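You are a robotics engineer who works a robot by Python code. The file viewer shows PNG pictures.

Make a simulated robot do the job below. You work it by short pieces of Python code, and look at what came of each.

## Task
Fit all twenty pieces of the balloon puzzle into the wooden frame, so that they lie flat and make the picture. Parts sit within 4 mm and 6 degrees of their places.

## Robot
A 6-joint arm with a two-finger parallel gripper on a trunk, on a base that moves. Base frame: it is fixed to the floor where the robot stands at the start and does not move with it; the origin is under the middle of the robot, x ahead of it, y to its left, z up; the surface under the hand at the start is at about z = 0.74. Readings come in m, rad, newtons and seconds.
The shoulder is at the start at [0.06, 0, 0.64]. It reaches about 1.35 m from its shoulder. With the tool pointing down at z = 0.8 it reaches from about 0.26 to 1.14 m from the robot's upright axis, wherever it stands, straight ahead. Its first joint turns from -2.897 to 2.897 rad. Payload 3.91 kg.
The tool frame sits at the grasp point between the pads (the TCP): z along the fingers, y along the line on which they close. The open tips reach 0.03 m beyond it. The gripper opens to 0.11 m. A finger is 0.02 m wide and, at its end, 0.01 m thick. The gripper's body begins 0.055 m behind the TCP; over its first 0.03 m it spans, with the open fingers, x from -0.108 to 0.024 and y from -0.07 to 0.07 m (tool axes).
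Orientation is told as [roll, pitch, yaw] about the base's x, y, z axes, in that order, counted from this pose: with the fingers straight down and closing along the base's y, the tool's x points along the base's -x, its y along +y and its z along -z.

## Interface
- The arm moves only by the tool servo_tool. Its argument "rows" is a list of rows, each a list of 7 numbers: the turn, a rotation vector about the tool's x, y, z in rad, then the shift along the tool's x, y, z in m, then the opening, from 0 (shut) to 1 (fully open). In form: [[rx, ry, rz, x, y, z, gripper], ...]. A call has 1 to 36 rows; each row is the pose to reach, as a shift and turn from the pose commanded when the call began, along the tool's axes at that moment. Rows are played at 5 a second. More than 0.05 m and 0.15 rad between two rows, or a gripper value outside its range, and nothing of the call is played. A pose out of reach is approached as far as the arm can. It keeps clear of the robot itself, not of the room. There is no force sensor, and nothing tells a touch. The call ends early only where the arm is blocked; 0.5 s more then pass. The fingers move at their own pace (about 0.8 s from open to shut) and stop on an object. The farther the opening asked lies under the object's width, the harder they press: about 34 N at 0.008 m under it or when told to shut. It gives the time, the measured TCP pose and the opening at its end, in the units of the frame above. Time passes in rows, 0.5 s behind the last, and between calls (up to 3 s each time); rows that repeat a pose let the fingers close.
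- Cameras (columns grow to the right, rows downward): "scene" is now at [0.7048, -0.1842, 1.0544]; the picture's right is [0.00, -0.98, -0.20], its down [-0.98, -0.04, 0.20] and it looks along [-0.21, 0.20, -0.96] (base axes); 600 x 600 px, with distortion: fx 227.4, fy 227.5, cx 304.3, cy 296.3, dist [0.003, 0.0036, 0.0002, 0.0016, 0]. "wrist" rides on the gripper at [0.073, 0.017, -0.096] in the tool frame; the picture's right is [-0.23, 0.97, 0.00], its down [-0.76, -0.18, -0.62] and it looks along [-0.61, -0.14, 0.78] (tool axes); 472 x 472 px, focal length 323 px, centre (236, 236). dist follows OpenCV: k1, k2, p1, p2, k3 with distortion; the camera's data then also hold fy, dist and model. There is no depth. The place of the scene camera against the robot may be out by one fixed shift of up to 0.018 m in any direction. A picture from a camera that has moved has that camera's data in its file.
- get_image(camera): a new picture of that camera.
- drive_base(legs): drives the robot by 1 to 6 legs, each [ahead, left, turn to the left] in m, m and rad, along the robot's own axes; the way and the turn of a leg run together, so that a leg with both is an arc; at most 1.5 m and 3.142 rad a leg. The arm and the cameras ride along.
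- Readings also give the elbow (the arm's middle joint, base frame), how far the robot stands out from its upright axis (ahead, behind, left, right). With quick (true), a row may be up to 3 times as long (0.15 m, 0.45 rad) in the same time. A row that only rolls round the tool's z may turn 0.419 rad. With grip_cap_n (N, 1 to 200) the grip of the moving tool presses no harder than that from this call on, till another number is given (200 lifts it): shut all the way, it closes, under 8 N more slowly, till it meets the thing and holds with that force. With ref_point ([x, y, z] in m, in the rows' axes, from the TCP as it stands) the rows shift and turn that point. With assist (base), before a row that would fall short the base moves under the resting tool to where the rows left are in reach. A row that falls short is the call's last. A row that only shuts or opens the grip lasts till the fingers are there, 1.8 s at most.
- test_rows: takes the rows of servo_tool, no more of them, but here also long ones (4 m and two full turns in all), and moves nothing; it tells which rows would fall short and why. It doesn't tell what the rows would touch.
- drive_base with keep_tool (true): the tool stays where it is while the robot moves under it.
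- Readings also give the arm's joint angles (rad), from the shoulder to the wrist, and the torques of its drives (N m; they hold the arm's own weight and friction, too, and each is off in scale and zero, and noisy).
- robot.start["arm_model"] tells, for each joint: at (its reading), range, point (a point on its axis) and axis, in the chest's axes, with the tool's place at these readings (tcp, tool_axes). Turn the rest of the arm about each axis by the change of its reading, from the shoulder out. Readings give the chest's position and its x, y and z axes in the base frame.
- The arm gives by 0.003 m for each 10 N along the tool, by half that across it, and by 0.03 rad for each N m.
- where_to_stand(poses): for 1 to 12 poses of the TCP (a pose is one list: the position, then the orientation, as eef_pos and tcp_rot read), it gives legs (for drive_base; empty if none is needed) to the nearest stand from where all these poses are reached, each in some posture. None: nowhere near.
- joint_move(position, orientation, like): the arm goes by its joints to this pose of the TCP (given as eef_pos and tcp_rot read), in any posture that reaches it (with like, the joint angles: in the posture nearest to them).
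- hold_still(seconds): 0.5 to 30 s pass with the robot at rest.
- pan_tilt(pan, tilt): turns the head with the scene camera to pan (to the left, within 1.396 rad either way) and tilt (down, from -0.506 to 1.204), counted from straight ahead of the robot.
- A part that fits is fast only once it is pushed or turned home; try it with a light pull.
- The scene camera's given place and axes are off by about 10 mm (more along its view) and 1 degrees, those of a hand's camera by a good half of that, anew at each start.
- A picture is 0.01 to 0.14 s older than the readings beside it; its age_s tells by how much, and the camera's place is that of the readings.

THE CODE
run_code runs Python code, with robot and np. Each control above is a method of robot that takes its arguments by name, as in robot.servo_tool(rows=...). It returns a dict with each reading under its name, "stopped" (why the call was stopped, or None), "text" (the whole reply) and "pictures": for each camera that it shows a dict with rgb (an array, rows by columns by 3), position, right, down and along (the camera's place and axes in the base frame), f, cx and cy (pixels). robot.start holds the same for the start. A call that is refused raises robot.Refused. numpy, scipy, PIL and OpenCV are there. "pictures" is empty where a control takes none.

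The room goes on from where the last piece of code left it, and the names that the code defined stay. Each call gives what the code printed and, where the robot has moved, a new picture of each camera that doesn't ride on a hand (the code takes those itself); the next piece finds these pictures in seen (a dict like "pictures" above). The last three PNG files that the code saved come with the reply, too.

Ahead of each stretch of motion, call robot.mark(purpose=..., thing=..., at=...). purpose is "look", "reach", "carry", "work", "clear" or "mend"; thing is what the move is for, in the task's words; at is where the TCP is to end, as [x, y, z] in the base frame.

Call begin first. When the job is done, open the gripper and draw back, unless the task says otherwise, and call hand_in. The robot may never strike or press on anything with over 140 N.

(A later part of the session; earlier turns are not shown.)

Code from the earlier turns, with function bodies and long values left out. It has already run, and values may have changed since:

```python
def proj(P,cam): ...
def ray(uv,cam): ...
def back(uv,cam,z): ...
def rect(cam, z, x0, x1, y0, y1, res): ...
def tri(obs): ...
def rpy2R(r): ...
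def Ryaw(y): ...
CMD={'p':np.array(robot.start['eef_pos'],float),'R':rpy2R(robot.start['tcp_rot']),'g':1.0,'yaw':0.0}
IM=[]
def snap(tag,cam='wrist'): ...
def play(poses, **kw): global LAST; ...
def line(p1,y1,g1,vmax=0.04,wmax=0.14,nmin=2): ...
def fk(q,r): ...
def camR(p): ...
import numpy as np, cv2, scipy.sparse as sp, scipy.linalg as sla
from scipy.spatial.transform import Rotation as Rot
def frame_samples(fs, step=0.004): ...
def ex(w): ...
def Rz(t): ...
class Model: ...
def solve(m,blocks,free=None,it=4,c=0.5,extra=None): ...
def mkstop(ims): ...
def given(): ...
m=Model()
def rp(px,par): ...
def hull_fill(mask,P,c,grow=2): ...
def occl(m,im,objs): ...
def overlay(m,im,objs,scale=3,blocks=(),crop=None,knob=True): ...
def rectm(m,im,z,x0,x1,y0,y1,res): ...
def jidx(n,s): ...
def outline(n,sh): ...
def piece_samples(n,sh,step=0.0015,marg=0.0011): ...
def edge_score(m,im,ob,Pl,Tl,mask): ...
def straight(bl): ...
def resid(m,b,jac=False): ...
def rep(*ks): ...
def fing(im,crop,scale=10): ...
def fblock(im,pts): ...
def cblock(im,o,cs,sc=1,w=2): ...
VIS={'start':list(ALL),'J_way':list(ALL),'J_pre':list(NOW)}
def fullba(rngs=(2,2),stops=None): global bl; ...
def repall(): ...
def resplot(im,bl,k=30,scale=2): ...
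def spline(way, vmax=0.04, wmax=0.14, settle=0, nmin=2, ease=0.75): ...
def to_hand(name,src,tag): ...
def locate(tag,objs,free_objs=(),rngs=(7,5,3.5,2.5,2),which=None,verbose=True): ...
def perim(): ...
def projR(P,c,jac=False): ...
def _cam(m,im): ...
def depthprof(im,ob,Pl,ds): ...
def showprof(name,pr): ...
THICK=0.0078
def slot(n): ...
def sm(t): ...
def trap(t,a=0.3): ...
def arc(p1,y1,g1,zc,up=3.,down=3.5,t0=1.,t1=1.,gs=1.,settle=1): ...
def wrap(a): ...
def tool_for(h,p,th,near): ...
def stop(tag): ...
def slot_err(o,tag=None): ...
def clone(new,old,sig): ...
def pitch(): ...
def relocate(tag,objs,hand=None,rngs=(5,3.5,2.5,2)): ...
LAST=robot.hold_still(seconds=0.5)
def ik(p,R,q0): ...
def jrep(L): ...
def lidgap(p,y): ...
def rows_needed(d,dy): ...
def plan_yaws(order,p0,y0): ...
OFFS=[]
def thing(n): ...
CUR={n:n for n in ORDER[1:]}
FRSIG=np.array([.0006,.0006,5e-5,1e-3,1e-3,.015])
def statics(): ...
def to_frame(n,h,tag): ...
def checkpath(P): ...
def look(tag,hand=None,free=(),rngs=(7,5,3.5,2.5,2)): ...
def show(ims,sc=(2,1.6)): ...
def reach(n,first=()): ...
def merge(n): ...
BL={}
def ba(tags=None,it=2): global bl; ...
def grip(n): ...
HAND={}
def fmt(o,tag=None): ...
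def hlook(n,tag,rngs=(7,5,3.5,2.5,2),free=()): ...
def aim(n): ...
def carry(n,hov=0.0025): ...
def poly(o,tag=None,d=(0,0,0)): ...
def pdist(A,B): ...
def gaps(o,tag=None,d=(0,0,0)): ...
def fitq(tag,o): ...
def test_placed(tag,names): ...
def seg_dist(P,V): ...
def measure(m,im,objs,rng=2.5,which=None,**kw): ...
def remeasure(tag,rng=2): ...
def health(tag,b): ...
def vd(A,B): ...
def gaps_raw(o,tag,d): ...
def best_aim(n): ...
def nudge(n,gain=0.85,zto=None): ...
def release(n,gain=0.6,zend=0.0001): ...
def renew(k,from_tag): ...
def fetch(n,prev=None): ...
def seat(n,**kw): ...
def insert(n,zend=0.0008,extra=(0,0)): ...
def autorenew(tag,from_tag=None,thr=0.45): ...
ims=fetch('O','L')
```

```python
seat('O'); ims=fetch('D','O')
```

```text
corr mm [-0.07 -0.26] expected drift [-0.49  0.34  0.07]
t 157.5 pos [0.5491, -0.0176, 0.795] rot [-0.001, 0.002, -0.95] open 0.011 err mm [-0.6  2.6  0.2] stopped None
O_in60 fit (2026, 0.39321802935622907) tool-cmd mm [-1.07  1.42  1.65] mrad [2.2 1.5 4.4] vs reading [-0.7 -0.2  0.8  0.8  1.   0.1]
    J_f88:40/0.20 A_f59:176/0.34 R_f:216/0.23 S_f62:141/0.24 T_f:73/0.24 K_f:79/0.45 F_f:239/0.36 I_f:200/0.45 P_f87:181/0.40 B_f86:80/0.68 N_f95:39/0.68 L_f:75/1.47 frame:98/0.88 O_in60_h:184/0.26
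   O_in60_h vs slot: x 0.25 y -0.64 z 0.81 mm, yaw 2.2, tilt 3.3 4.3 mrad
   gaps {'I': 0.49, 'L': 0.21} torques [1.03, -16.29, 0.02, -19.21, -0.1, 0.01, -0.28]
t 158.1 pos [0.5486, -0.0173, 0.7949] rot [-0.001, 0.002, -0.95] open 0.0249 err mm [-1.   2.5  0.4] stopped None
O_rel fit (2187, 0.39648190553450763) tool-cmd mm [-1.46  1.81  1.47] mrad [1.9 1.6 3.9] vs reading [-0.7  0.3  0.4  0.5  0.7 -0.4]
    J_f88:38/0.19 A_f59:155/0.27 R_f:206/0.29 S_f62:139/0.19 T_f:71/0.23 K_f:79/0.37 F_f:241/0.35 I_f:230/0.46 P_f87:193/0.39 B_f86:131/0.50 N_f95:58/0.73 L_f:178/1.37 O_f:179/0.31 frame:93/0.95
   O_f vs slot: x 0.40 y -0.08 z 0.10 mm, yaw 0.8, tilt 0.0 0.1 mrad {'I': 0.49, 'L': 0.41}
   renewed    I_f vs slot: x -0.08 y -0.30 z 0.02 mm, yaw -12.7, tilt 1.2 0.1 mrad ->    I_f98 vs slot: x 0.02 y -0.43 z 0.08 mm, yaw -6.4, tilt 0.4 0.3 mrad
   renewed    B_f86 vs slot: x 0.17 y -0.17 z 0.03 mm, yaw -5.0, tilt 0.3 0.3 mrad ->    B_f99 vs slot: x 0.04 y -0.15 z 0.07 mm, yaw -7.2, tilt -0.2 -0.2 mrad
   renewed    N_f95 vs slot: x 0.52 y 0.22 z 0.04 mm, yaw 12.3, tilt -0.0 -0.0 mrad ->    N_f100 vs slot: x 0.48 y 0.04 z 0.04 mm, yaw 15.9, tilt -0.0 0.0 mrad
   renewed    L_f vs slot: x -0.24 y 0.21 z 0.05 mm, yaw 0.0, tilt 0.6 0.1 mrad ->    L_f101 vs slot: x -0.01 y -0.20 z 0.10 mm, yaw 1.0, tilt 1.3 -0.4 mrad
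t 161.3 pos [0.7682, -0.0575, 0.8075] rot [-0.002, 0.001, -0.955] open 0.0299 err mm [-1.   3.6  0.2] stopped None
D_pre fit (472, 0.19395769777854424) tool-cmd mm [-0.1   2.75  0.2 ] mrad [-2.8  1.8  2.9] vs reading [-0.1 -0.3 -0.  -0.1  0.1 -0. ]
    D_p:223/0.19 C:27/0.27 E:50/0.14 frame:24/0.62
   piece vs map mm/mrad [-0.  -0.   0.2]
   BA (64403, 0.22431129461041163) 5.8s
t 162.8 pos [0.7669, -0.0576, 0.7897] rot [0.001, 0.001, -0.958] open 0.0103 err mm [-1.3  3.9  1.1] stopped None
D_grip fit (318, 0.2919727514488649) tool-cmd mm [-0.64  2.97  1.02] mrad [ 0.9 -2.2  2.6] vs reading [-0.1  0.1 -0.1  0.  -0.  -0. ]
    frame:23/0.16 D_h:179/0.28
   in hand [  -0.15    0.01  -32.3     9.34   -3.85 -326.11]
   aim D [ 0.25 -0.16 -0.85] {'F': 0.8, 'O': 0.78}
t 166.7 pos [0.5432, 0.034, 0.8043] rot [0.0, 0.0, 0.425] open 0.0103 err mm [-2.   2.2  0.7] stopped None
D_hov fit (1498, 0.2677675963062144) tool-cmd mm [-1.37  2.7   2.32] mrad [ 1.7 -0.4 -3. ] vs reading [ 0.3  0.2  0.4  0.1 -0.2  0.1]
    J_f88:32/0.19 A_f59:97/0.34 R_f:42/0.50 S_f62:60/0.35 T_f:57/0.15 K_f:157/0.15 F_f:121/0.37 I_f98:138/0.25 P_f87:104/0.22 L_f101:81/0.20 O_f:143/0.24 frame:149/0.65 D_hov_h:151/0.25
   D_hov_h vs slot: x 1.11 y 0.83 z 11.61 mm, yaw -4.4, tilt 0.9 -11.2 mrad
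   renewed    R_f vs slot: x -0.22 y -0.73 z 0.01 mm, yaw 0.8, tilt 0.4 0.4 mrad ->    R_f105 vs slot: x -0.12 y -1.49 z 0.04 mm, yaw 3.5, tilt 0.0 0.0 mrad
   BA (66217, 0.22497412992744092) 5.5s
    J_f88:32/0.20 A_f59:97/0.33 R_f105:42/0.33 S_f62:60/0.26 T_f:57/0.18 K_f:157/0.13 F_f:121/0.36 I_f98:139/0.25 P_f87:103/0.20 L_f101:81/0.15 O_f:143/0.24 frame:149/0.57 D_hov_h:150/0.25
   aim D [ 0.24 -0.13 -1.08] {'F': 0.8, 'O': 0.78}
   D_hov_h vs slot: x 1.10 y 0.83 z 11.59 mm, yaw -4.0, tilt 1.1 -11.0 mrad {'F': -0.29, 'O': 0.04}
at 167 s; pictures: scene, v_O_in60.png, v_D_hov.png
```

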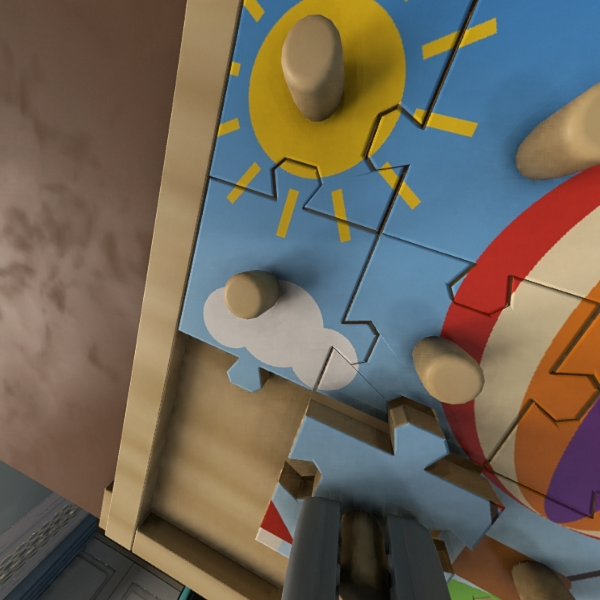

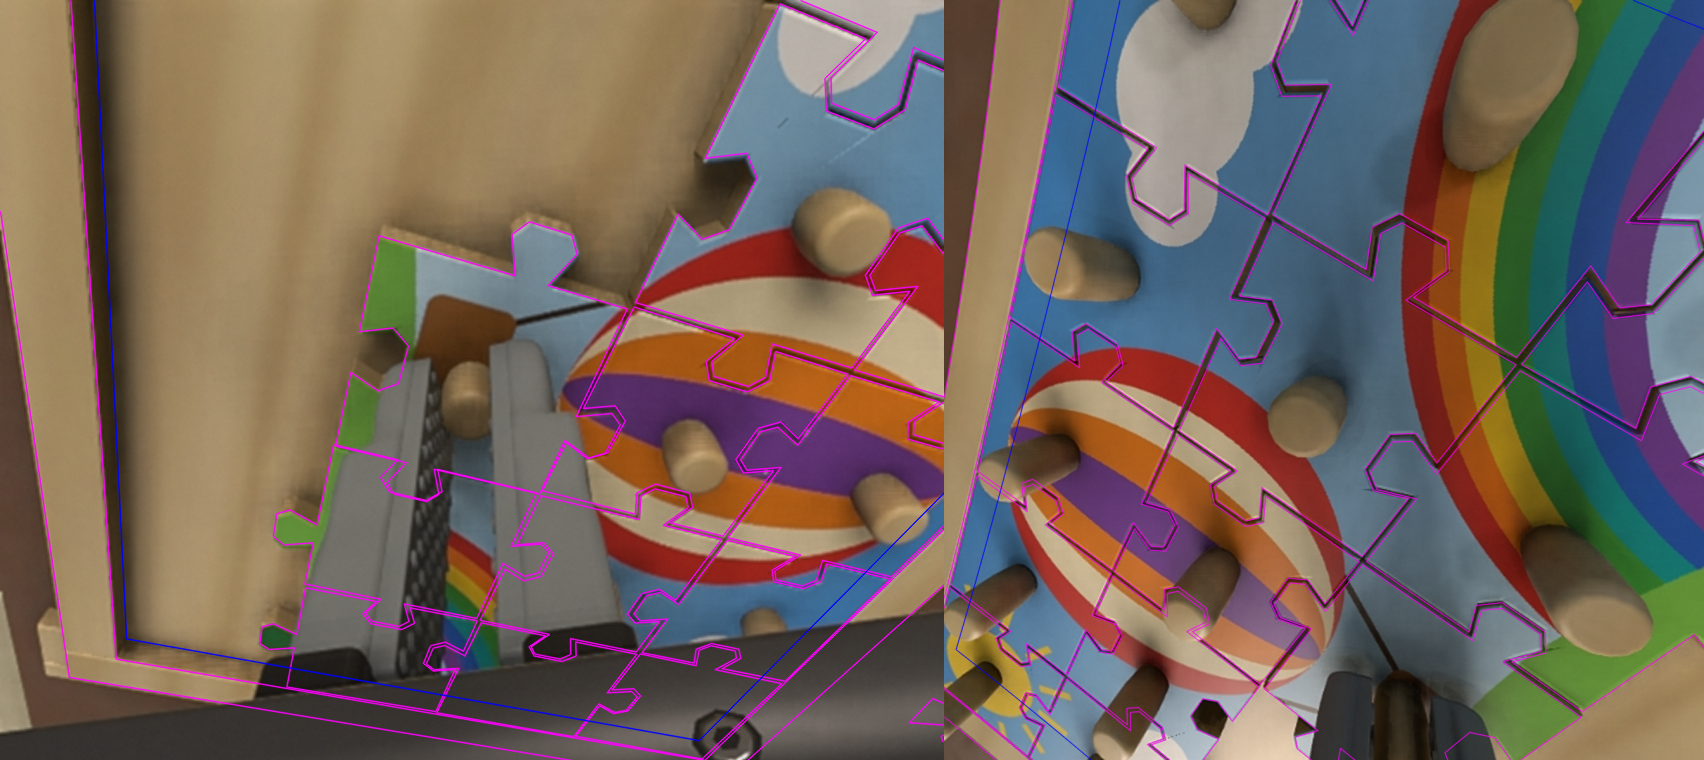

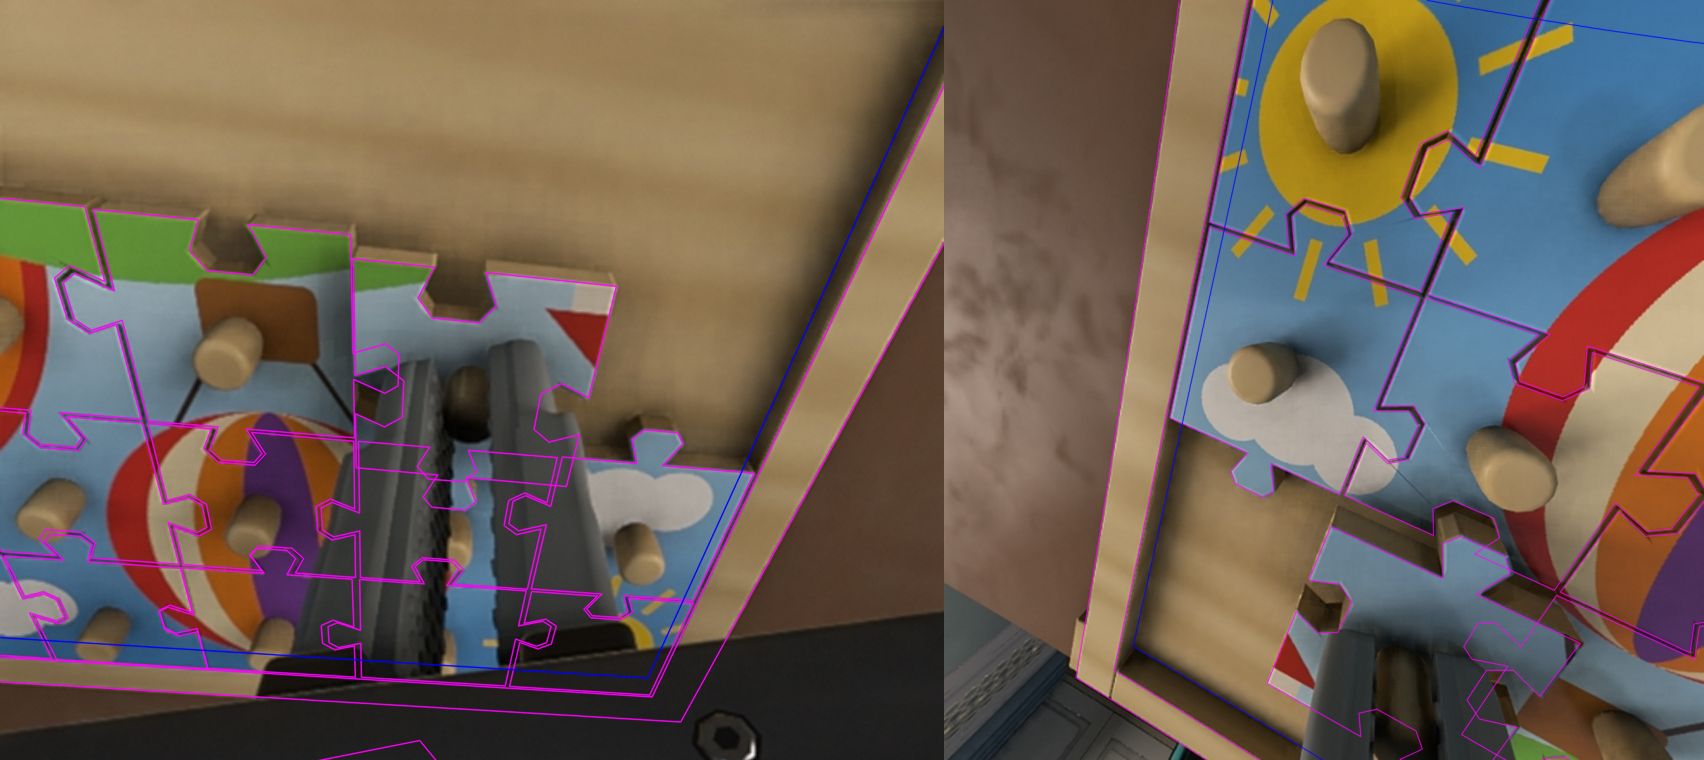

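```python
CUR['R']='R_f'; VIS['D_hov']=['R_f' if x=='R_f105' else x for x in VIS['D_hov']]; remeasure('D_hov')
def autorenew(tag,from_tag=None,thr=0.45):
    for k,o in list(CUR.items()):
        if '_f' not in o or o not in VIS[tag]: continue
        L=[resid(m,x)[x['w']>0.15] for x in BL[tag] if x['o']==o]
        if not L: continue
        r=np.concatenate(L)
        if len(r)>=70 and np.median(abs(r))*1.48>thr and sum(o in VIS[t] for t in VIS)>1: renew(k,from_tag or tag)
SSX=-1.55
def insert(n,zend=0.0008,extra=(0,0)):
    h,tag=HAND[n]; p,R,_=m.pose(h,tag); s,th=aim(n); e=p-s; dy=wrap(np.arctan2(R[1,0],R[0,0])-th)
    e[:2]-=THICK*R[:2,2]*0.5
    off=m.tool(tag)[0]-CMD['p']; ss=np.array([SSX,2.1,1.7])*1e-3; drift=np.array([.7,.75,.6])*(ss-off); ep=e+drift
    p0=CMD['p'].copy(); y=CMD['yaw']-0.5*dy; c=np.r_[-ep[:2]+extra,0]; dz=ep[2]-zend; print('   corr mm',np.round(c[:2]*1e3,2),'expected drift',np.round(drift*1e3,2))
    fr=(.12,.4,.8,1) if np.linalg.norm(e[:2])<.0007 and e[2]>.0093 else (.03,.14,.45,.82,1)
    play([(p0+c+[0,0,-dz*f],y,0) for f in fr])
    ims=hlook(n,n+'_in%d'%len(OFFS),rngs=(5,3.5,2.5,2,2)); print('   gaps',gaps(*HAND[n]),'torques',LAST['joint torques']); return ims
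OFF=np.array([-1.7,2.2,1.5])*1e-3
seat('D'); ims=fetch('C','D')
```

```text
corr mm [-0.65 -0.66] expected drift [-0.1  -0.44 -0.38]
t 168.0 pos [0.5425, 0.034, 0.7928] rot [0.001, 0.002, 0.432] open 0.0103 err mm [-2.1  2.9 -0.4] stopped None
D_in65 fit (1333, 0.28772696441756684) tool-cmd mm [-1.75  3.03  2.79] mrad [1.9 1.3 4.2] vs reading [ 0.2  0.3  1.4  0.4 -0.6 -0.2]
    J_f88:24/0.20 A_f59:83/0.31 R_f:40/0.44 S_f62:67/0.28 T_f:77/0.17 K_f:153/0.21 F_f:68/0.70 I_f98:111/0.35 P_f87:93/0.25 L_f101:70/0.16 O_f:134/0.28 frame:119/0.57 D_in65_h:148/0.23
   D_in65_h vs slot: x 0.01 y 0.63 z 1.65 mm, yaw 3.6, tilt 4.1 -12.0 mrad
   gaps {'F': -0.21, 'O': 0.29} torques [1.5, -14.02, -0.12, -19.33, -0.01, -0.09, -0.27]
t 168.6 pos [0.5424, 0.0347, 0.7939] rot [0.001, 0.002, 0.432] open 0.0246 err mm [-2.4  4.   1.9] stopped None
D_rel fit (1317, 0.29950608694024894) tool-cmd mm [-2.1   3.12  1.92] mrad [1.4 2.2 4. ] vs reading [-0.1  0.1 -0.6  0.3 -0.   0.7]
    J_f88:22/0.20 A_f59:59/0.24 S_f62:88/0.17 T_f:81/0.16 K_f:147/0.17 F_f:153/0.70 I_f98:92/0.34 P_f87:93/0.21 L_f101:69/0.18 O_f:143/0.34 D_f:151/0.31 frame:111/0.81
   D_f vs slot: x -0.08 y 0.60 z 0.04 mm, yaw 1.5, tilt 0.1 -0.2 mrad {'F': -0.06, 'O': 0.25}
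   renewed    F_f vs slot: x 0.12 y -0.36 z 0.05 mm, yaw -1.2, tilt 0.4 0.5 mrad ->    F_f108 vs slot: x -0.02 y 0.08 z 0.06 mm, yaw -8.9, tilt -0.1 -0.4 mrad
t 171.4 pos [0.7559, 0.0424, 0.8084] rot [0.003, -0.003, 1.131] open 0.0295 err mm [-1.8  4.   1.1] stopped None
C_pre fit (1143, 0.25108277790657246) tool-cmd mm [-1.96  3.37  2.08] mrad [ 5.7  2.5 -3.9] vs reading [0.1 0.1 0.4 0.2 0.9 0.5]
    C_p:251/0.23 R_f:58/0.22 S_f62:120/0.19 T_f:68/0.26 K_f:70/0.16 F_f108:128/0.23 I_f98:64/0.42 O_f:39/0.30 D_f:79/0.26 frame:29/0.21
   piece vs map mm/mrad [ 0.   0.  -1.7]
   BA (70009, 0.22769915323068649) 6.0s
t 172.8 pos [0.7557, 0.0405, 0.7899] rot [0.006, -0.001, 1.132] open 0.0104 err mm [-2.2  2.7  1.3] stopped None
C_grip fit (543, 0.2236386830427357) tool-cmd mm [-2.21  3.23  1.97] mrad [ 4.7  3.8 -2.4] vs reading [ 0.  -0.1 -0.3  0.1 -0.3  0.1]
    S_f62:69/0.12 T_f:52/0.22 K_f:28/0.08 F_f108:42/0.26 frame:36/0.09 C_h:171/0.25
   in hand [ -0.08   0.31 -33.3   -3.91  17.47 999.81]
   aim C [ 0.02  0.11 -1.46] {'left': 0.65, 'K': 0.58, 'D': 0.71}
t 177.3 pos [0.5365, 0.0855, 0.806] rot [0.003, 0.001, -0.897] open 0.0104 err mm [-2.4  2.   1.4] stopped None
C_hov fit (1793, 0.31112529911792625) tool-cmd mm [-2.89  2.26  1.85] mrad [ 1.5 -2.1  2.2] vs reading [-0.6  0.4  0.3  0.3 -0.6  0.4]
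    R_f:78/0.39 S_f62:180/0.20 T_f:162/0.13 K_f:174/0.23 F_f108:175/0.24 I_f98:118/0.53 O_f:71/0.36 D_f:128/0.32 frame:207/0.41 C_hov_h:171/0.23
   C_hov_h vs slot: x -1.51 y 0.45 z 11.06 mm, yaw 8.0, tilt 0.3 -6.0 mrad
   renewed    I_f98 vs slot: x 0.04 y -0.35 z 0.04 mm, yaw -6.3, tilt 0.2 0.0 mrad ->    I_f112 vs slot: x -0.00 y -0.23 z 0.02 mm, yaw -5.4, tilt -0.1 -0.2 mrad
   BA (72345, 0.22902918357363272) 6.2s
    R_f:78/0.38 S_f62:180/0.17 T_f:162/0.12 K_f:174/0.25 F_f108:175/0.22 I_f112:119/0.35 O_f:71/0.34 D_f:128/0.24 frame:207/0.35 C_hov_h:171/0.25
   aim C [ 0.03  0.1  -1.51] {'left': 0.66, 'K': 0.59, 'D': 0.71}
   C_hov_h vs slot: x -1.52 y 0.49 z 11.08 mm, yaw 7.5, tilt 0.7 -6.4 mrad {'left': 0.07, 'K': -0.6, 'D': -0.16}
at 177 s; pictures: scene, v_D_in65.png, v_C_hov.png
```

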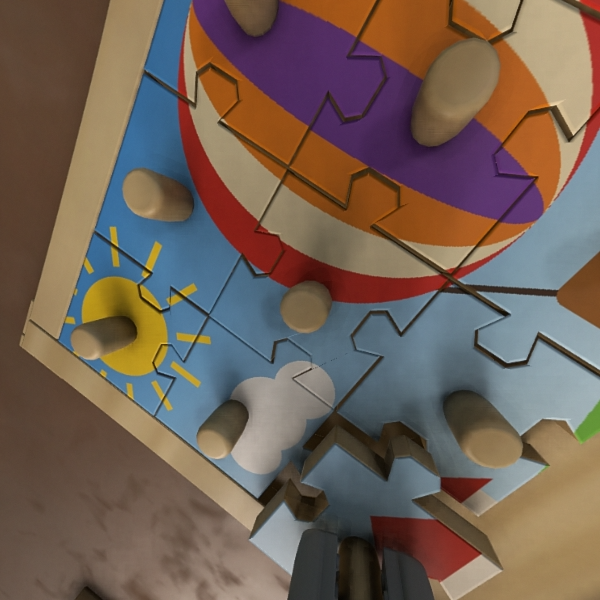

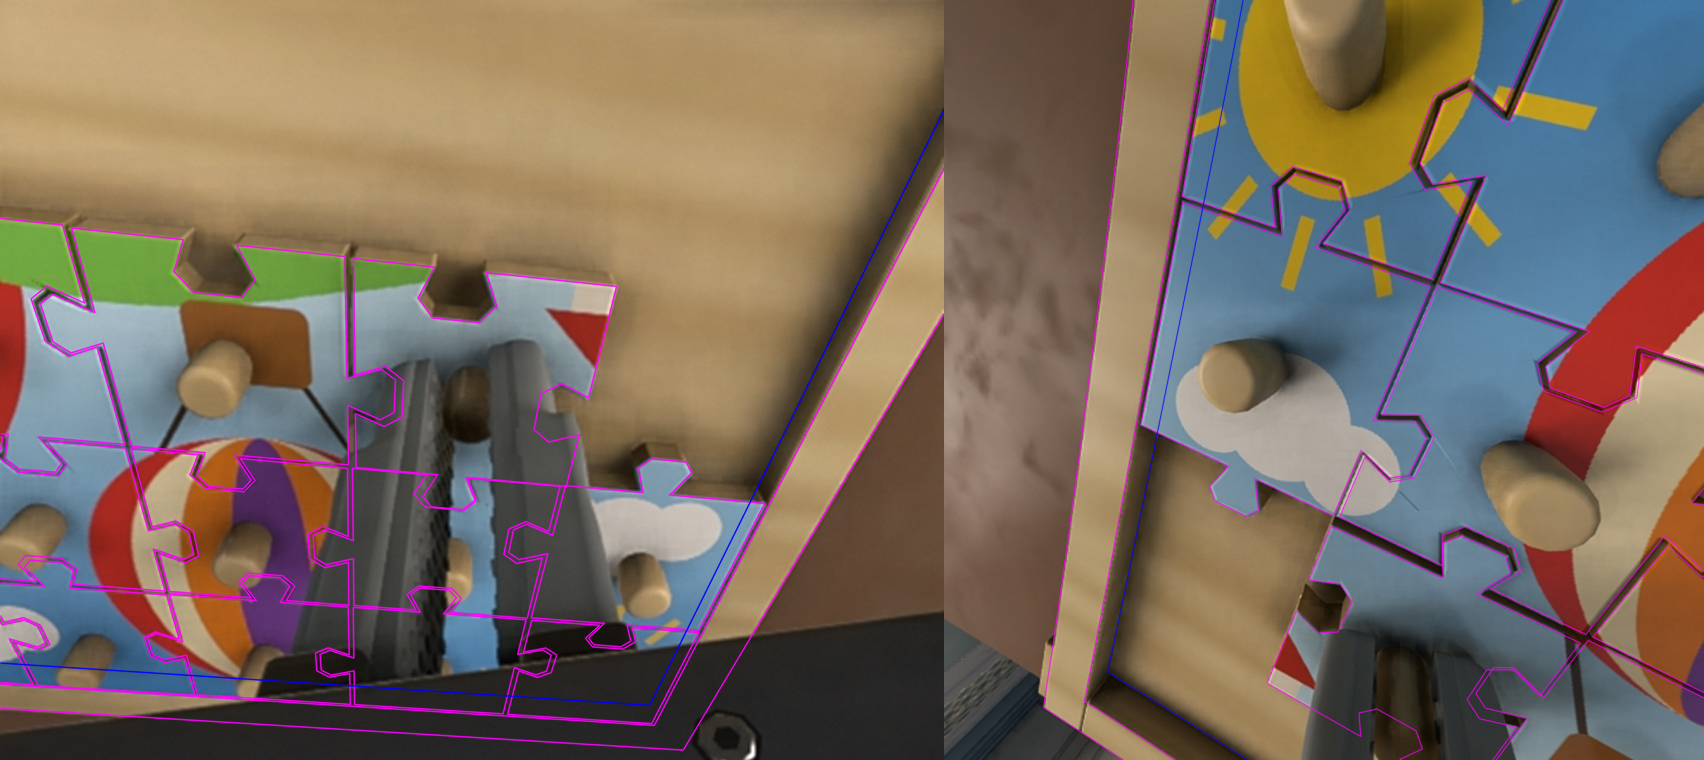

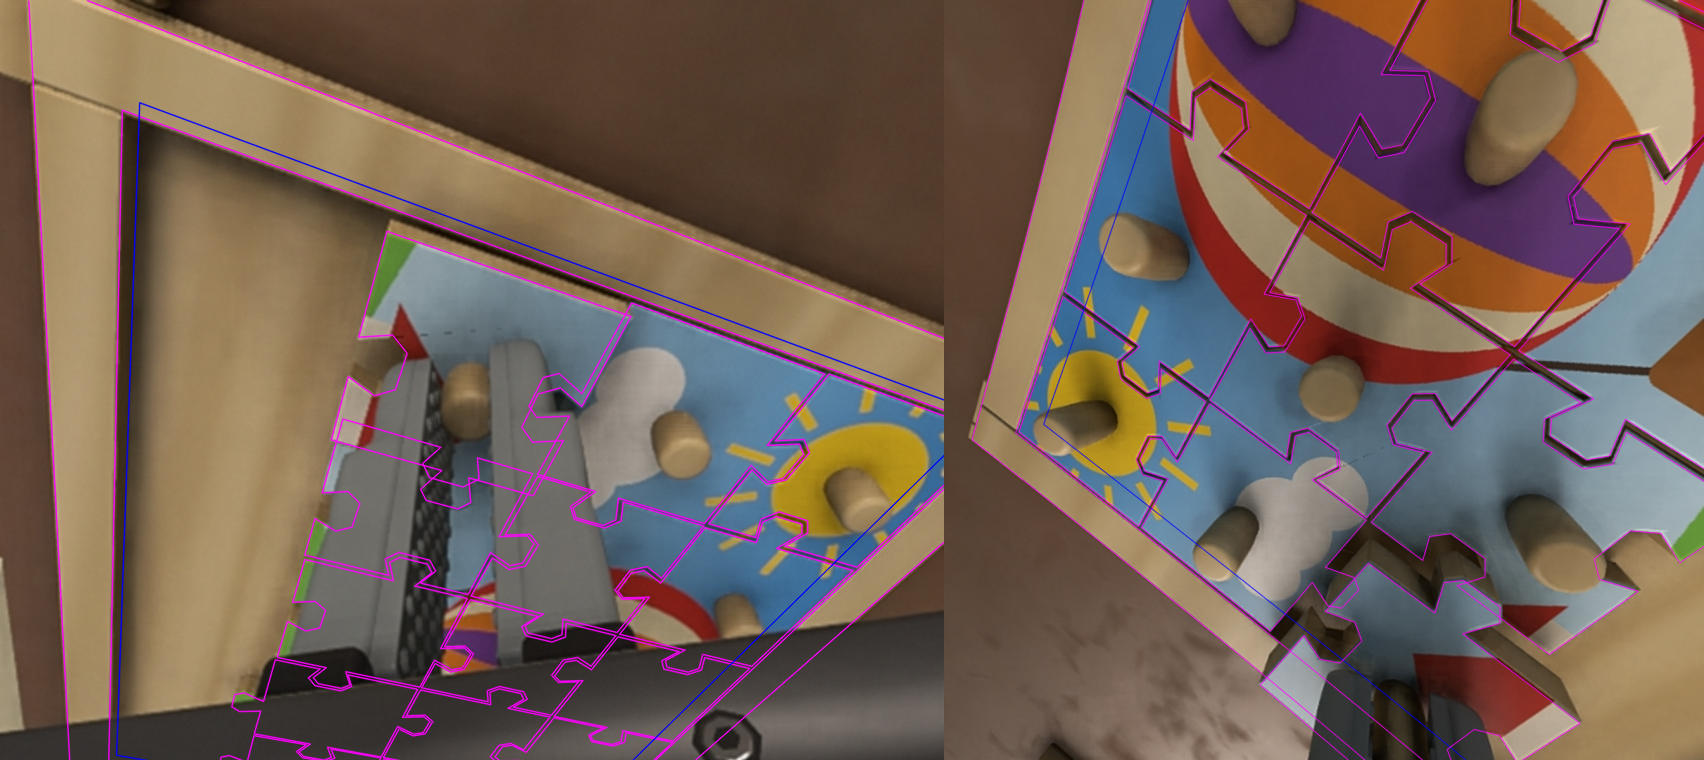

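```python
def nudge(n,zto=0.0095):
    h,tag=HAND[n]; p,R,_=m.pose(h,tag); s,th=aim(n); e=p-s; dy=wrap(np.arctan2(R[1,0],R[0,0])-th)
    off=m.tool(tag)[0]-CMD['p']; ss=np.array([SSX-.3,2.2,1.7])*1e-3; ep=e+0.65*(ss-off)
    c=np.r_[-ep[:2],zto-ep[2]]; p1=CMD['p']+c; y=CMD['yaw']-0.6*dy; print('   nudge mm',np.round(c*1e3,2))
    play([(p1,y,0),(p1,y,0)]); ims=hlook(n,n+'_nud%d'%len(OFFS),rngs=(5,3.5,2.5,2,2)); print('   gaps',gaps(*HAND[n])); return ims
ims=nudge('C')
```

```text
nudge mm [ 0.92 -0.19 -1.52]
t 177.9 pos [0.5372, 0.0862, 0.8047] rot [-0.001, 0.0, -0.904] open 0.0104 err mm [-2.7  2.9  1.7] stopped None
C_nud70 fit (1776, 0.299147937500425) tool-cmd mm [-2.77  2.56  2.45] mrad [ 0.8 -1.4  2.5] vs reading [-0.3  0.3  0.1  1.1 -0.9  2.5]
    R_f:77/0.44 S_f62:180/0.16 T_f:166/0.14 K_f:172/0.30 F_f108:175/0.21 I_f112:116/0.31 O_f:70/0.45 D_f:128/0.32 frame:199/0.43 C_nud70_h:171/0.21
   C_nud70_h vs slot: x -0.49 y 0.46 z 10.15 mm, yaw 3.0, tilt 0.5 -5.1 mrad
   gaps {'left': 0.23, 'K': -0.07, 'D': 0.7}
at 178 s; pictures: scene
```

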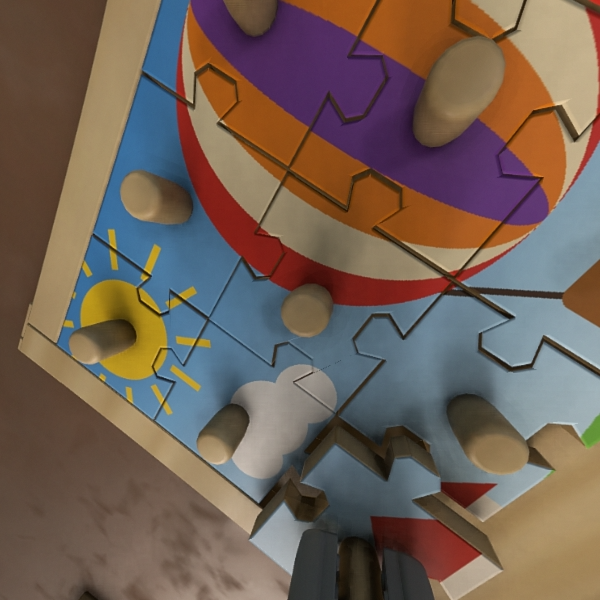

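```python
SSX=-2.3
seat('C',extra=(0,-0.0002)); SSX=-1.9; OFF=np.array([-1.9,2.3,1.6])*1e-3
ims=fetch('M','C')
```

```text
corr mm [ 0.23 -0.17] expected drift [ 0.33 -0.35 -0.45]
t 179.2 pos [0.5386, 0.0859, 0.7963] rot [-0.001, -0.002, -0.904] open 0.0104 err mm [-1.5  2.8  2.2] stopped None
C_in71 fit (1563, 0.39014964066762503) tool-cmd mm [-1.74  2.66  2.07] mrad [-1.7 -0.3  2.7] vs reading [ 0.1 -0.1 -0.2  1.   1.5  0.4]
    R_f:73/0.38 S_f62:174/0.26 T_f:166/0.20 K_f:138/0.69 F_f108:171/0.36 I_f112:94/0.56 O_f:55/0.60 D_f:86/0.98 frame:181/0.50 C_in71_h:124/0.28
   C_in71_h vs slot: x 0.71 y 0.18 z 0.95 mm, yaw 3.1, tilt 5.0 -10.3 mrad
   gaps {'left': 0.46, 'K': 0.25, 'D': 0.22} torques [1.43, -15.86, -0.11, -19.13, 0.28, 0.15, -0.25]
t 179.9 pos [0.538, 0.0849, 0.7941] rot [-0.002, -0.002, -0.904] open 0.0245 err mm [-1.8  1.9  0.4] stopped None
C_rel fit (1748, 0.46028232619138826) tool-cmd mm [-1.77  2.5   1.39] mrad [-1.9  0.2  3. ] vs reading [-0.1  0.4  0.3  1.   0.2  0.7]
    R_f:72/0.35 S_f62:159/0.28 T_f:152/0.20 K_f:167/0.88 F_f108:212/0.28 I_f112:120/0.47 O_f:73/0.58 D_f:188/0.82 C_f:123/0.37 frame:175/0.59
   C_f vs slot: x 0.28 y 0.19 z 0.11 mm, yaw -1.4, tilt 0.1 0.1 mrad {'left': 0.57, 'K': 0.61, 'D': 0.64}
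   renewed    K_f vs slot: x -0.07 y -0.44 z 0.09 mm, yaw -4.2, tilt 0.1 0.2 mrad ->    K_f116 vs slot: x 0.21 y -1.14 z 0.11 mm, yaw -5.7, tilt -0.2 -0.8 mrad
   renewed    I_f112 vs slot: x -0.02 y -0.22 z 0.03 mm, yaw -5.4, tilt -0.0 -0.2 mrad ->    I_f117 vs slot: x -0.07 y -0.29 z 0.08 mm, yaw -4.4, tilt 0.0 -0.1 mrad
   renewed    O_f vs slot: x 0.40 y 0.06 z 0.04 mm, yaw 2.0, tilt -0.4 0.1 mrad ->    O_f118 vs slot: x 0.33 y -0.01 z 0.08 mm, yaw 6.3, tilt -0.0 -0.1 mrad
   renewed    D_f vs slot: x -0.09 y 0.61 z 0.06 mm, yaw 2.2, tilt 0.6 -0.4 mrad ->    D_f119 vs slot: x 0.05 y 0.44 z 0.12 mm, yaw -3.8, tilt 1.2 -0.4 mrad
t 184.2 pos [0.5124, -0.3865, 0.8088] rot [0.005, -0.002, 0.614] open 0.0295 err mm [-1.3  2.2  1.6] stopped None
M_pre fit (221, 0.2971860722879941) tool-cmd mm [-1.18  2.12  1.75] mrad [6.  0.4 1.9] vs reading [-0.  -0.  -0.2 -0.  -0.4  0. ]
    M_p:221/0.30
   piece vs map mm/mrad [ 0.3  0.3 -0.5]
   BA (77660, 0.23278873795369268) 7.2s
t 185.7 pos [0.5119, -0.3851, 0.7895] rot [0.005, 0.0, 0.614] open 0.0107 err mm [-1.5  3.3  0.9] stopped None
Traceback (most recent call last):
  File "code60", line 3, in <module>
    ims=fetch('M','C')
  File "code49", line 15, in fetch
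    grip(n); best_aim(n); ims=carry(n,hov=0.003); remeasure(n+'_hov'); autorenew(n+'_hov'); ba([n+'_grip',n+'_hov']); health(n+'_hov',BL[n+'_hov']); best_aim(n); print(fmt(*HAND[n]),gaps(*HAND[n])); show(ims); return ims
    ~~~~^^^
  File "code31", line 29, in grip
    locate(tag,VIS[tag]+[src],[],rngs=(7,5,3.5),which=VIS[tag],verbose=False)
    ~~~~~~^^^^^^^^^^^^^^^^^^^^^^^^^^^^^^^^^^^^^^^^^^^^^^^^^^^^^^^^^^^^^^^^^^^
  File "code17", line 10, in locate
    b=sum([measure(m,im,objs,rng,which=which,minside=max(3,rng*0.9)) for im in ims],[]); q=solve(m,b,free=lambda k:k in fr,c=max(.4,rng/4) if rng>2 else .4,it=3)
                                                                                           ~~~~~^^^^^^^^^^^^^^^^^^^^^^^^^^^^^^^^^^^^^^^^^^^^^^^^^^^^^^^^^^^^^^^^^
ValueError: need at least one array to concatenate
at 186 s; pictures: scene, v_C_in71.png
```

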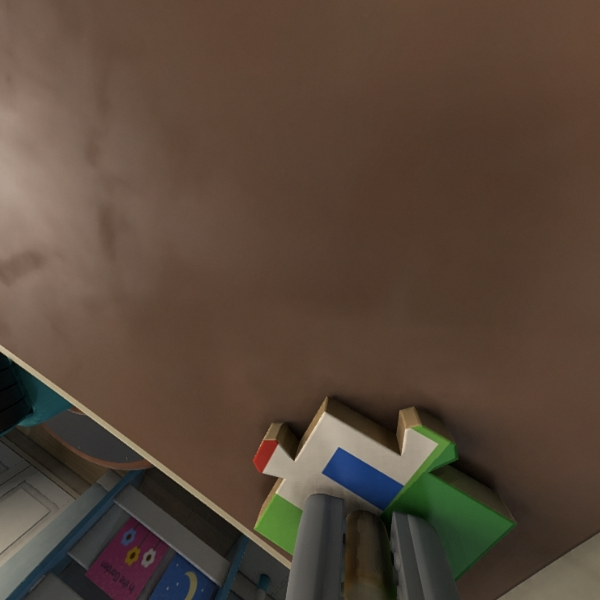

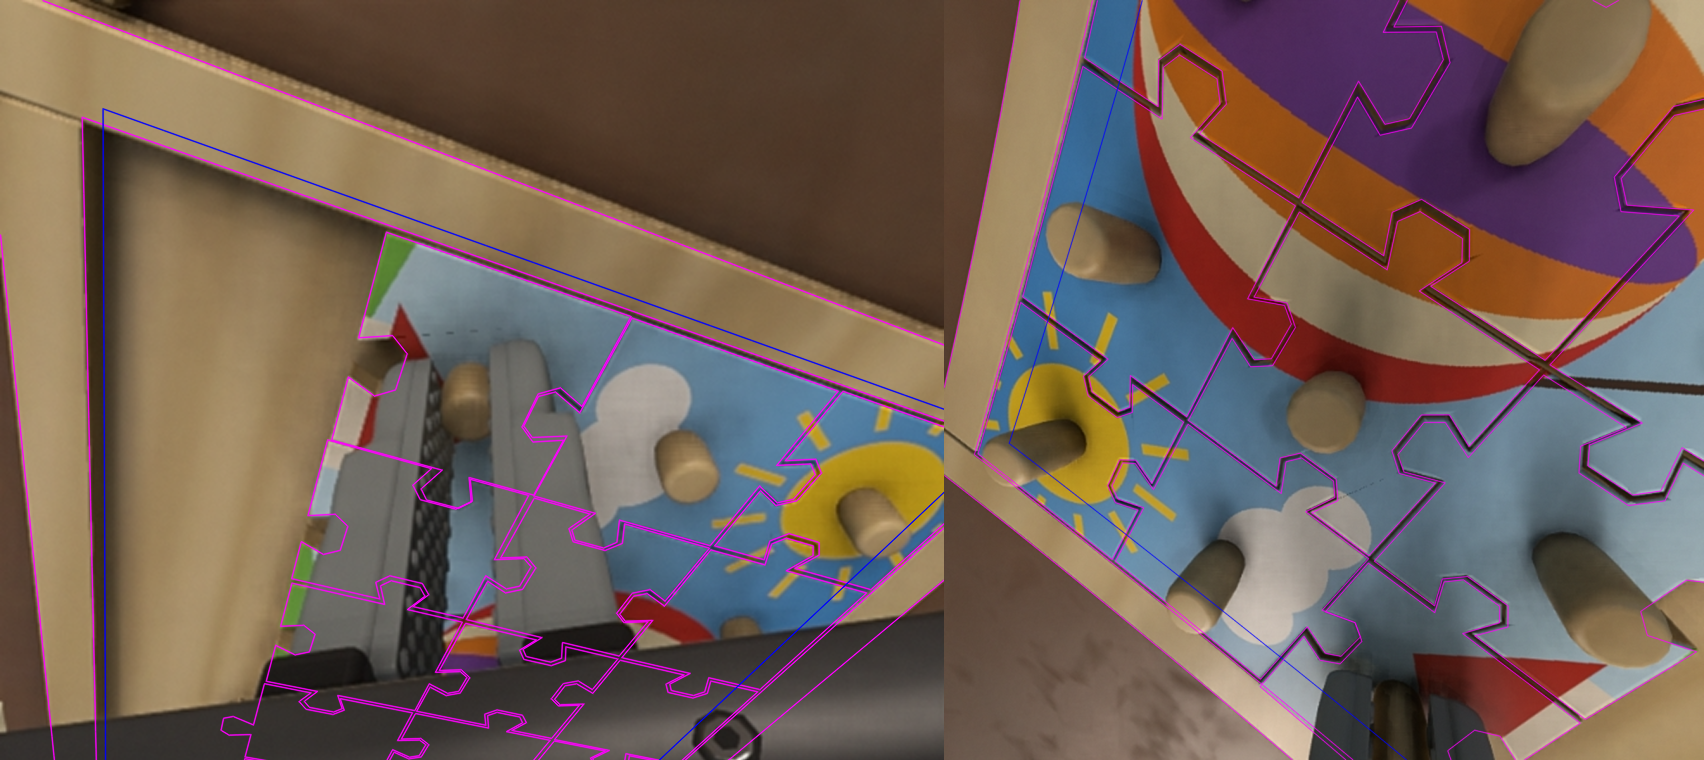

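```python
def locate(tag,objs,free_objs=(),rngs=(7,5,3.5,2.5,2),which=None,verbose=True):
    ims=[i for i in IM if i.get('stop')==tag]; fr=[('st',tag)]+[('o',o) for o in free_objs]; q=None
    for rng in rngs:
        b=sum([measure(m,im,objs,rng,which=which,minside=max(3,rng*0.9)) for im in ims],[])
        if any(k in fr for x in b for k in resid(m,x,True)[1]): q=solve(m,b,free=lambda k:k in fr,c=max(.4,rng/4) if rng>2 else .4,it=3)
    if verbose:
        p,R=m.tool(tag); print(tag,'fit',q,'tool-cmd mm',np.round((p-ims[0]['cmd_p'])*1e3,2),'mrad',np.round(Rot.from_matrix(R@ims[0]['cmd_R'].T).as_rotvec()*1e3,1),'vs reading',np.round(m.P['st',tag]*1e3,1))
    return b
def refit(new,T,rngs=(2.5,2,2)):
    for rng in rngs:
        b=sum([measure(m,im,VIS[im['stop']],rng,which=[new]) for im in IM if im.get('stop') in T and new in VIS[im['stop']]],[])
        if b: solve(m,b,free=lambda q:q==('o',new),c=rng/4)
    for t in T: remeasure(t)
def renew(k,from_tag):
    old=CUR[k]; new='%s_f%d'%(k,len(m.obj)); clone(new,old,FRSIG); m.P0['o',new][2:5]=0; CUR[k]=new
    T=list(VIS); T=T[T.index(from_tag):]
    for t in T: VIS[t]=[new if x==old else x for x in VIS[t]]
    refit(new,T,(3,2,2)); print('   renewed',fmt(old),'->',fmt(new))
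m.P['o','K_f116']=m.P['o','K_f'].copy(); refit('K_f116',['C_in71','C_rel']); print(fmt('K_f116'),gaps('K_f116'))
n='M'; tag='M_grip'
to_hand('M_h','M',tag); VIS[tag]=statics()+['M_h']
b=locate(tag,VIS[tag],['M_h'],rngs=(8,6,4,3,2.5,2)); health(tag,b); print(np.round(m.P['o','M_h']*1e3,2))
assert fitq(tag,'M_h')[0]>100
def bring(n):
    best_aim(n); ims=carry(n,hov=0.003); remeasure(n+'_hov'); autorenew(n+'_hov'); ba([n+'_grip',n+'_hov']); health(n+'_hov',BL[n+'_hov']); best_aim(n); print(fmt(*HAND[n]),gaps(*HAND[n])); show(ims); return ims
ims=bring('M')
```

```text
K_f116 vs slot: x 0.26 y -0.29 z 0.09 mm, yaw -3.4, tilt 0.3 0.2 mrad {'left': 1.0, 'T': 0.75, 'F': 0.74, 'C': 0.61}
M_grip fit (183, 0.4204470921999145) tool-cmd mm [-1.24  2.95  1.4 ] mrad [4.6 2.1 1.6] vs reading [0. 0. 0. 0. 0. 0.]
    M_h:183/0.42
[  -1.11    0.41  -32.35    4.33    5.02 1130.19]
   aim M [0.23 0.03 3.03] {'near': 0.91, 'left': 0.69, 'C': 0.76}
t 190.1 pos [0.4851, 0.0795, 0.805] rot [-0.001, -0.002, -1.024] open 0.0107 err mm [-2.7  2.4  1.5] stopped None
M_hov fit (1772, 0.26185730849857497) tool-cmd mm [-2.69  3.18  2.71] mrad [-2.4 -0.1  0.3] vs reading [-0.6  0.3 -0.1  0.1  0.9 -0.1]
    R_f:41/0.36 S_f62:141/0.23 T_f:83/0.17 K_f116:225/0.15 F_f108:255/0.18 I_f117:75/0.26 O_f118:111/0.30 D_f119:211/0.27 C_f:162/0.25 frame:99/0.51 M_hov_h:180/0.29
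   M_hov_h vs slot: x -0.98 y 0.56 z 11.92 mm, yaw 8.5, tilt -5.6 8.0 mrad
   BA (79613, 0.23334640835820677) 6.7s
    R_f:41/0.29 S_f62:141/0.24 T_f:83/0.16 K_f116:225/0.14 F_f108:255/0.16 I_f117:75/0.23 O_f118:111/0.28 D_f119:211/0.23 C_f:162/0.24 frame:99/0.38 M_hov_h:180/0.30
   aim M [0.23 0.03 3.38] {'near': 0.92, 'left': 0.67, 'C': 0.75}
   M_hov_h vs slot: x -0.95 y 0.58 z 11.94 mm, yaw 8.1, tilt -5.5 7.9 mrad {'near': -0.33, 'left': 0.07, 'C': -0.13}
at 190 s; pictures: scene, v_M_hov.png
```

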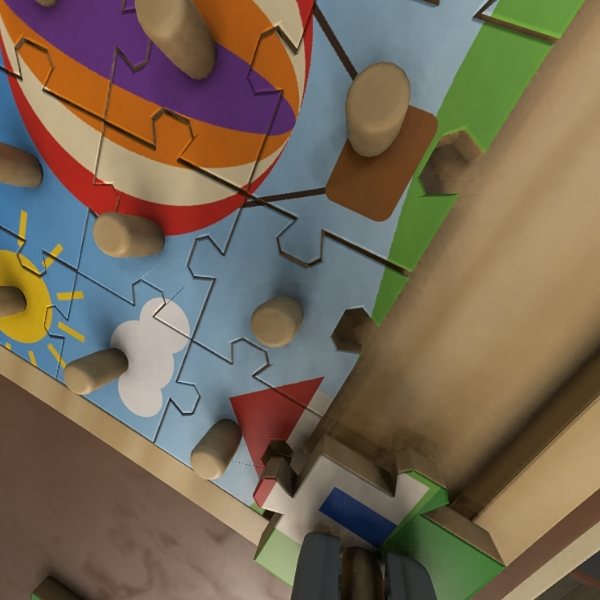

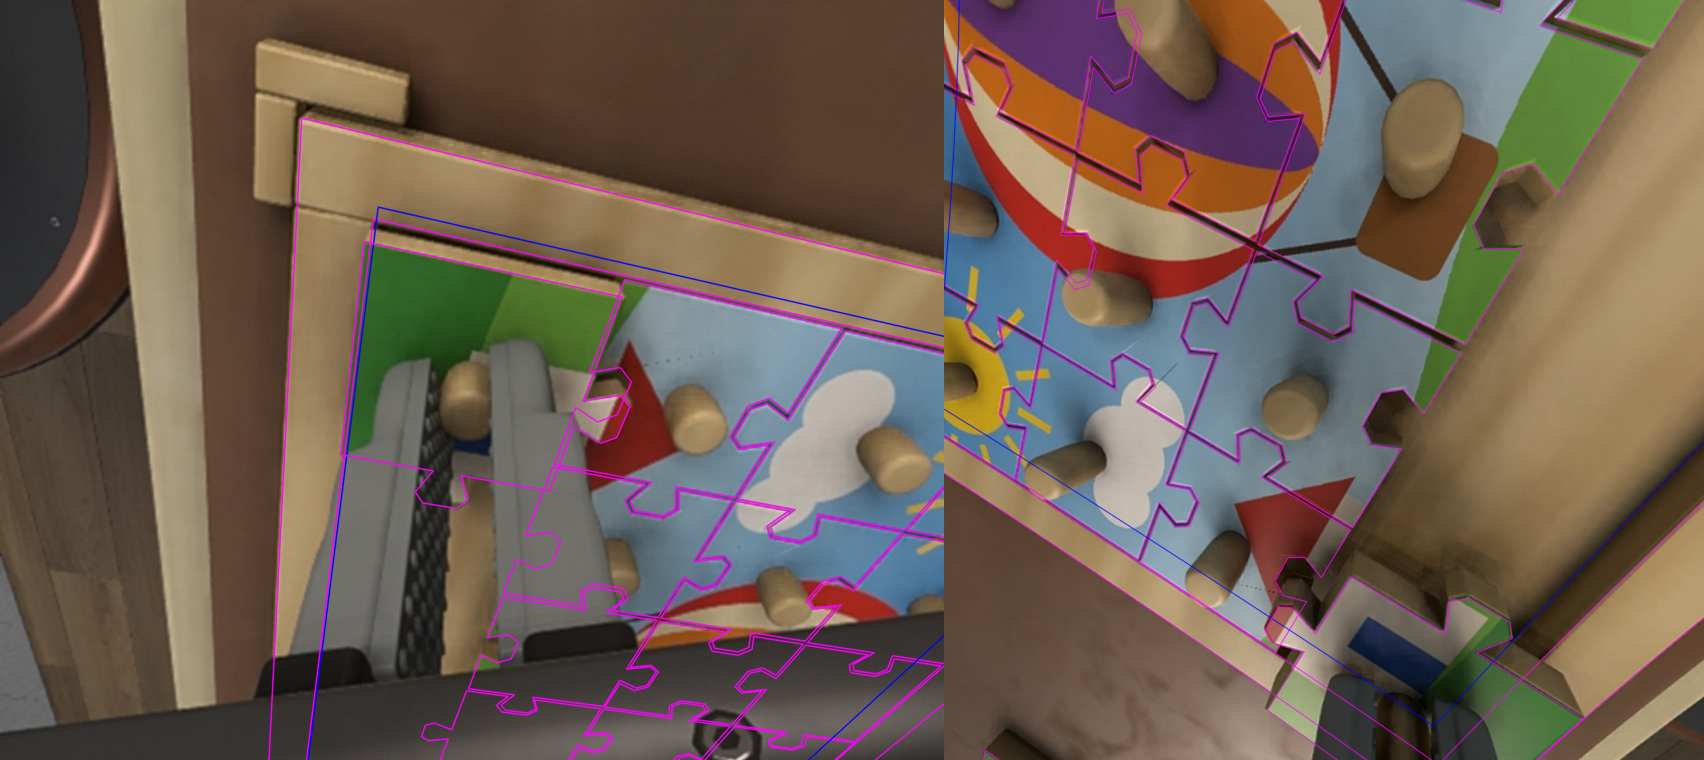

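```python
SSX=-1.8
def fetch(n,prev=None):
    if prev: remeasure(prev+'_rel'); autorenew(prev+'_rel',HAND[prev][1])
    ims=reach(n); q=fitq(n+'_pre',n+'_p'); d=m.P['o',n+'_p']-m.P['o',n]
    if q[0]<110 or q[1]>.55 or np.abs(d[:2]).max()>.002:
        show(ims); raise RuntimeError('piece not where expected %s'%(q,))
    merge(n); ba(([prev+'_rel'] if prev else [])+[n+'_pre'])
    grip(n); assert fitq(n+'_grip',n+'_h')[0]>90
    return bring(n)
seat('M',extra=(0.00005,-0.0004))
ims=fetch('H','M')
```

```text
corr mm [ 0.65 -0.01] expected drift [ 0.61 -0.79 -0.58]
t 191.6 pos [0.4863, 0.0778, 0.7934] rot [-0.003, -0.002, -1.024] open 0.0107 err mm [-2.2  0.7  0.5] stopped None
M_in75 fit (1430, 0.32037971640692997) tool-cmd mm [-2.12  1.58  1.54] mrad [-2.   1.6  2.1] vs reading [-0.3  0.3  0.1  0.6  0.8 -0.5]
    R_f:26/0.31 S_f62:51/0.29 T_f:38/0.24 K_f116:208/0.17 F_f108:208/0.20 I_f117:87/0.24 O_f118:111/0.22 D_f119:172/0.37 C_f:147/0.54 frame:63/0.48 M_in75_h:105/0.35
   M_in75_h vs slot: x 0.16 y -0.86 z 0.28 mm, yaw 9.1, tilt 5.3 0.4 mrad
   gaps {'near': 0.67, 'left': 1.42, 'C': 0.05} torques [1.43, -9.83, 1.07, -18.71, -0.36, 0.14, -0.37]
t 192.3 pos [0.4863, 0.0802, 0.794] rot [-0.003, -0.002, -1.024] open 0.0249 err mm [-2.2  2.6  1.1] stopped None
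M_rel fit (1433, 0.34707513787134703) tool-cmd mm [-1.17  2.34  2.49] mrad [-2.8  2.1  2.5] vs reading [ 0.4  0.4  0.3  0.4  0.5 -0.2]
    R_f:21/0.25 S_f62:69/0.30 T_f:51/0.22 K_f116:214/0.19 F_f108:183/0.23 I_f117:63/0.36 O_f118:102/0.29 D_f119:177/0.38 C_f:165/0.64 M_f:105/0.43 frame:61/0.48
   M_f vs slot: x 0.90 y -0.57 z 0.14 mm, yaw 5.0, tilt 0.3 0.2 mrad {'near': 1.55, 'left': 1.23, 'C': 0.44}
   renewed    C_f vs slot: x 0.46 y 0.18 z 0.14 mm, yaw -1.0, tilt 0.1 -0.0 mrad ->    C_f125 vs slot: x 0.47 y -0.17 z 0.13 mm, yaw 6.2, tilt 0.1 0.2 mrad
t 196.6 pos [0.7087, -0.3131, 0.8089] rot [0.005, 0.005, 0.349] open 0.0303 err mm [-0.6  1.3  1.7] stopped None
H_pre fit (540, 0.24726477206439915) tool-cmd mm [-0.63  1.15  2.15] mrad [ 3.9  4.3 -1.2] vs reading [-0.1 -0.3  0.1  0.4 -0.5 -0. ]
    H_p:239/0.26 E:230/0.23 G:29/0.20 frame:42/0.23
   piece vs map mm/mrad [-0.   0.  -0.5]
   BA (83006, 0.2349944763418668) 6.7s
t 198.0 pos [0.7069, -0.3119, 0.7896] rot [0.0, -0.004, 0.348] open 0.0107 err mm [-1.7  2.   1. ] stopped None
H_grip fit (336, 0.26314692681870805) tool-cmd mm [-1.5   1.9   1.91] mrad [ 0.7 -3.7 -0.9] vs reading [-0.4 -0.3  0.3 -0.3  0.   0.6]
    E:154/0.26 G:17/0.54 H_h:165/0.25
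   in hand [   0.07    0.48  -33.01   13.23   -3.16 1284.47]
   aim H [ 0.39 -0.08 -0.83] {'near': 1.17, 'D': 0.47, 'M': 0.35}
t 202.4 pos [0.4914, 0.0268, 0.8066] rot [-0.003, 0.0, -1.178] open 0.0107 err mm [-1.2  0.7  2.5] stopped None
H_hov fit (2502, 0.29160468781670185) tool-cmd mm [-1.78  1.13  2.87] mrad [-3.5  1.9  2.1] vs reading [-0.2  0.5 -0.2 -1.2 -0.4 -0.6]
    A_f59:54/0.22 R_f:103/0.36 S_f62:101/0.22 T_f:73/0.19 K_f116:168/0.24 F_f108:248/0.21 I_f117:273/0.31 P_f87:157/0.28 B_f99:15/0.55 N_f100:36/1.02 L_f101:161/0.37 O_f118:213/0.23 D_f119:238/0.28 C_f125:191/0.27 M_f:88/0.64 frame:73/0.58 H_hov_h:173/0.39
   H_hov_h vs slot: x -0.27 y -1.37 z 12.09 mm, yaw -2.6, tilt -6.9 -8.4 mrad
   renewed    M_f vs slot: x 0.90 y -0.61 z 0.16 mm, yaw 5.3, tilt 0.3 0.1 mrad ->    M_f129 vs slot: x 0.85 y -0.83 z 0.15 mm, yaw 3.0, tilt -0.1 0.0 mrad
   BA (85845, 0.2349567016192984) 7.1s
    A_f59:54/0.15 R_f:102/0.34 S_f62:101/0.24 T_f:73/0.19 K_f116:168/0.19 F_f108:249/0.14 I_f117:273/0.27 P_f87:158/0.20 B_f99:15/0.08 N_f100:36/0.73 L_f101:161/0.33 O_f118:213/0.21 D_f119:238/0.23 C_f125:191/0.22 M_f129:88/0.16 frame:73/0.34 H_hov_h:173/0.42
   aim H [ 0.34 -0.15  0.2 ] {'near': 1.15, 'D': 0.46, 'M': 0.33}
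   H_hov_h vs slot: x -0.30 y -1.35 z 12.11 mm, yaw -2.7, tilt -5.5 -9.1 mrad {'near': 0.49, 'D': -0.91, 'M': -0.31}
at 202 s; pictures: scene, v_M_in75.png, v_H_hov.png
```

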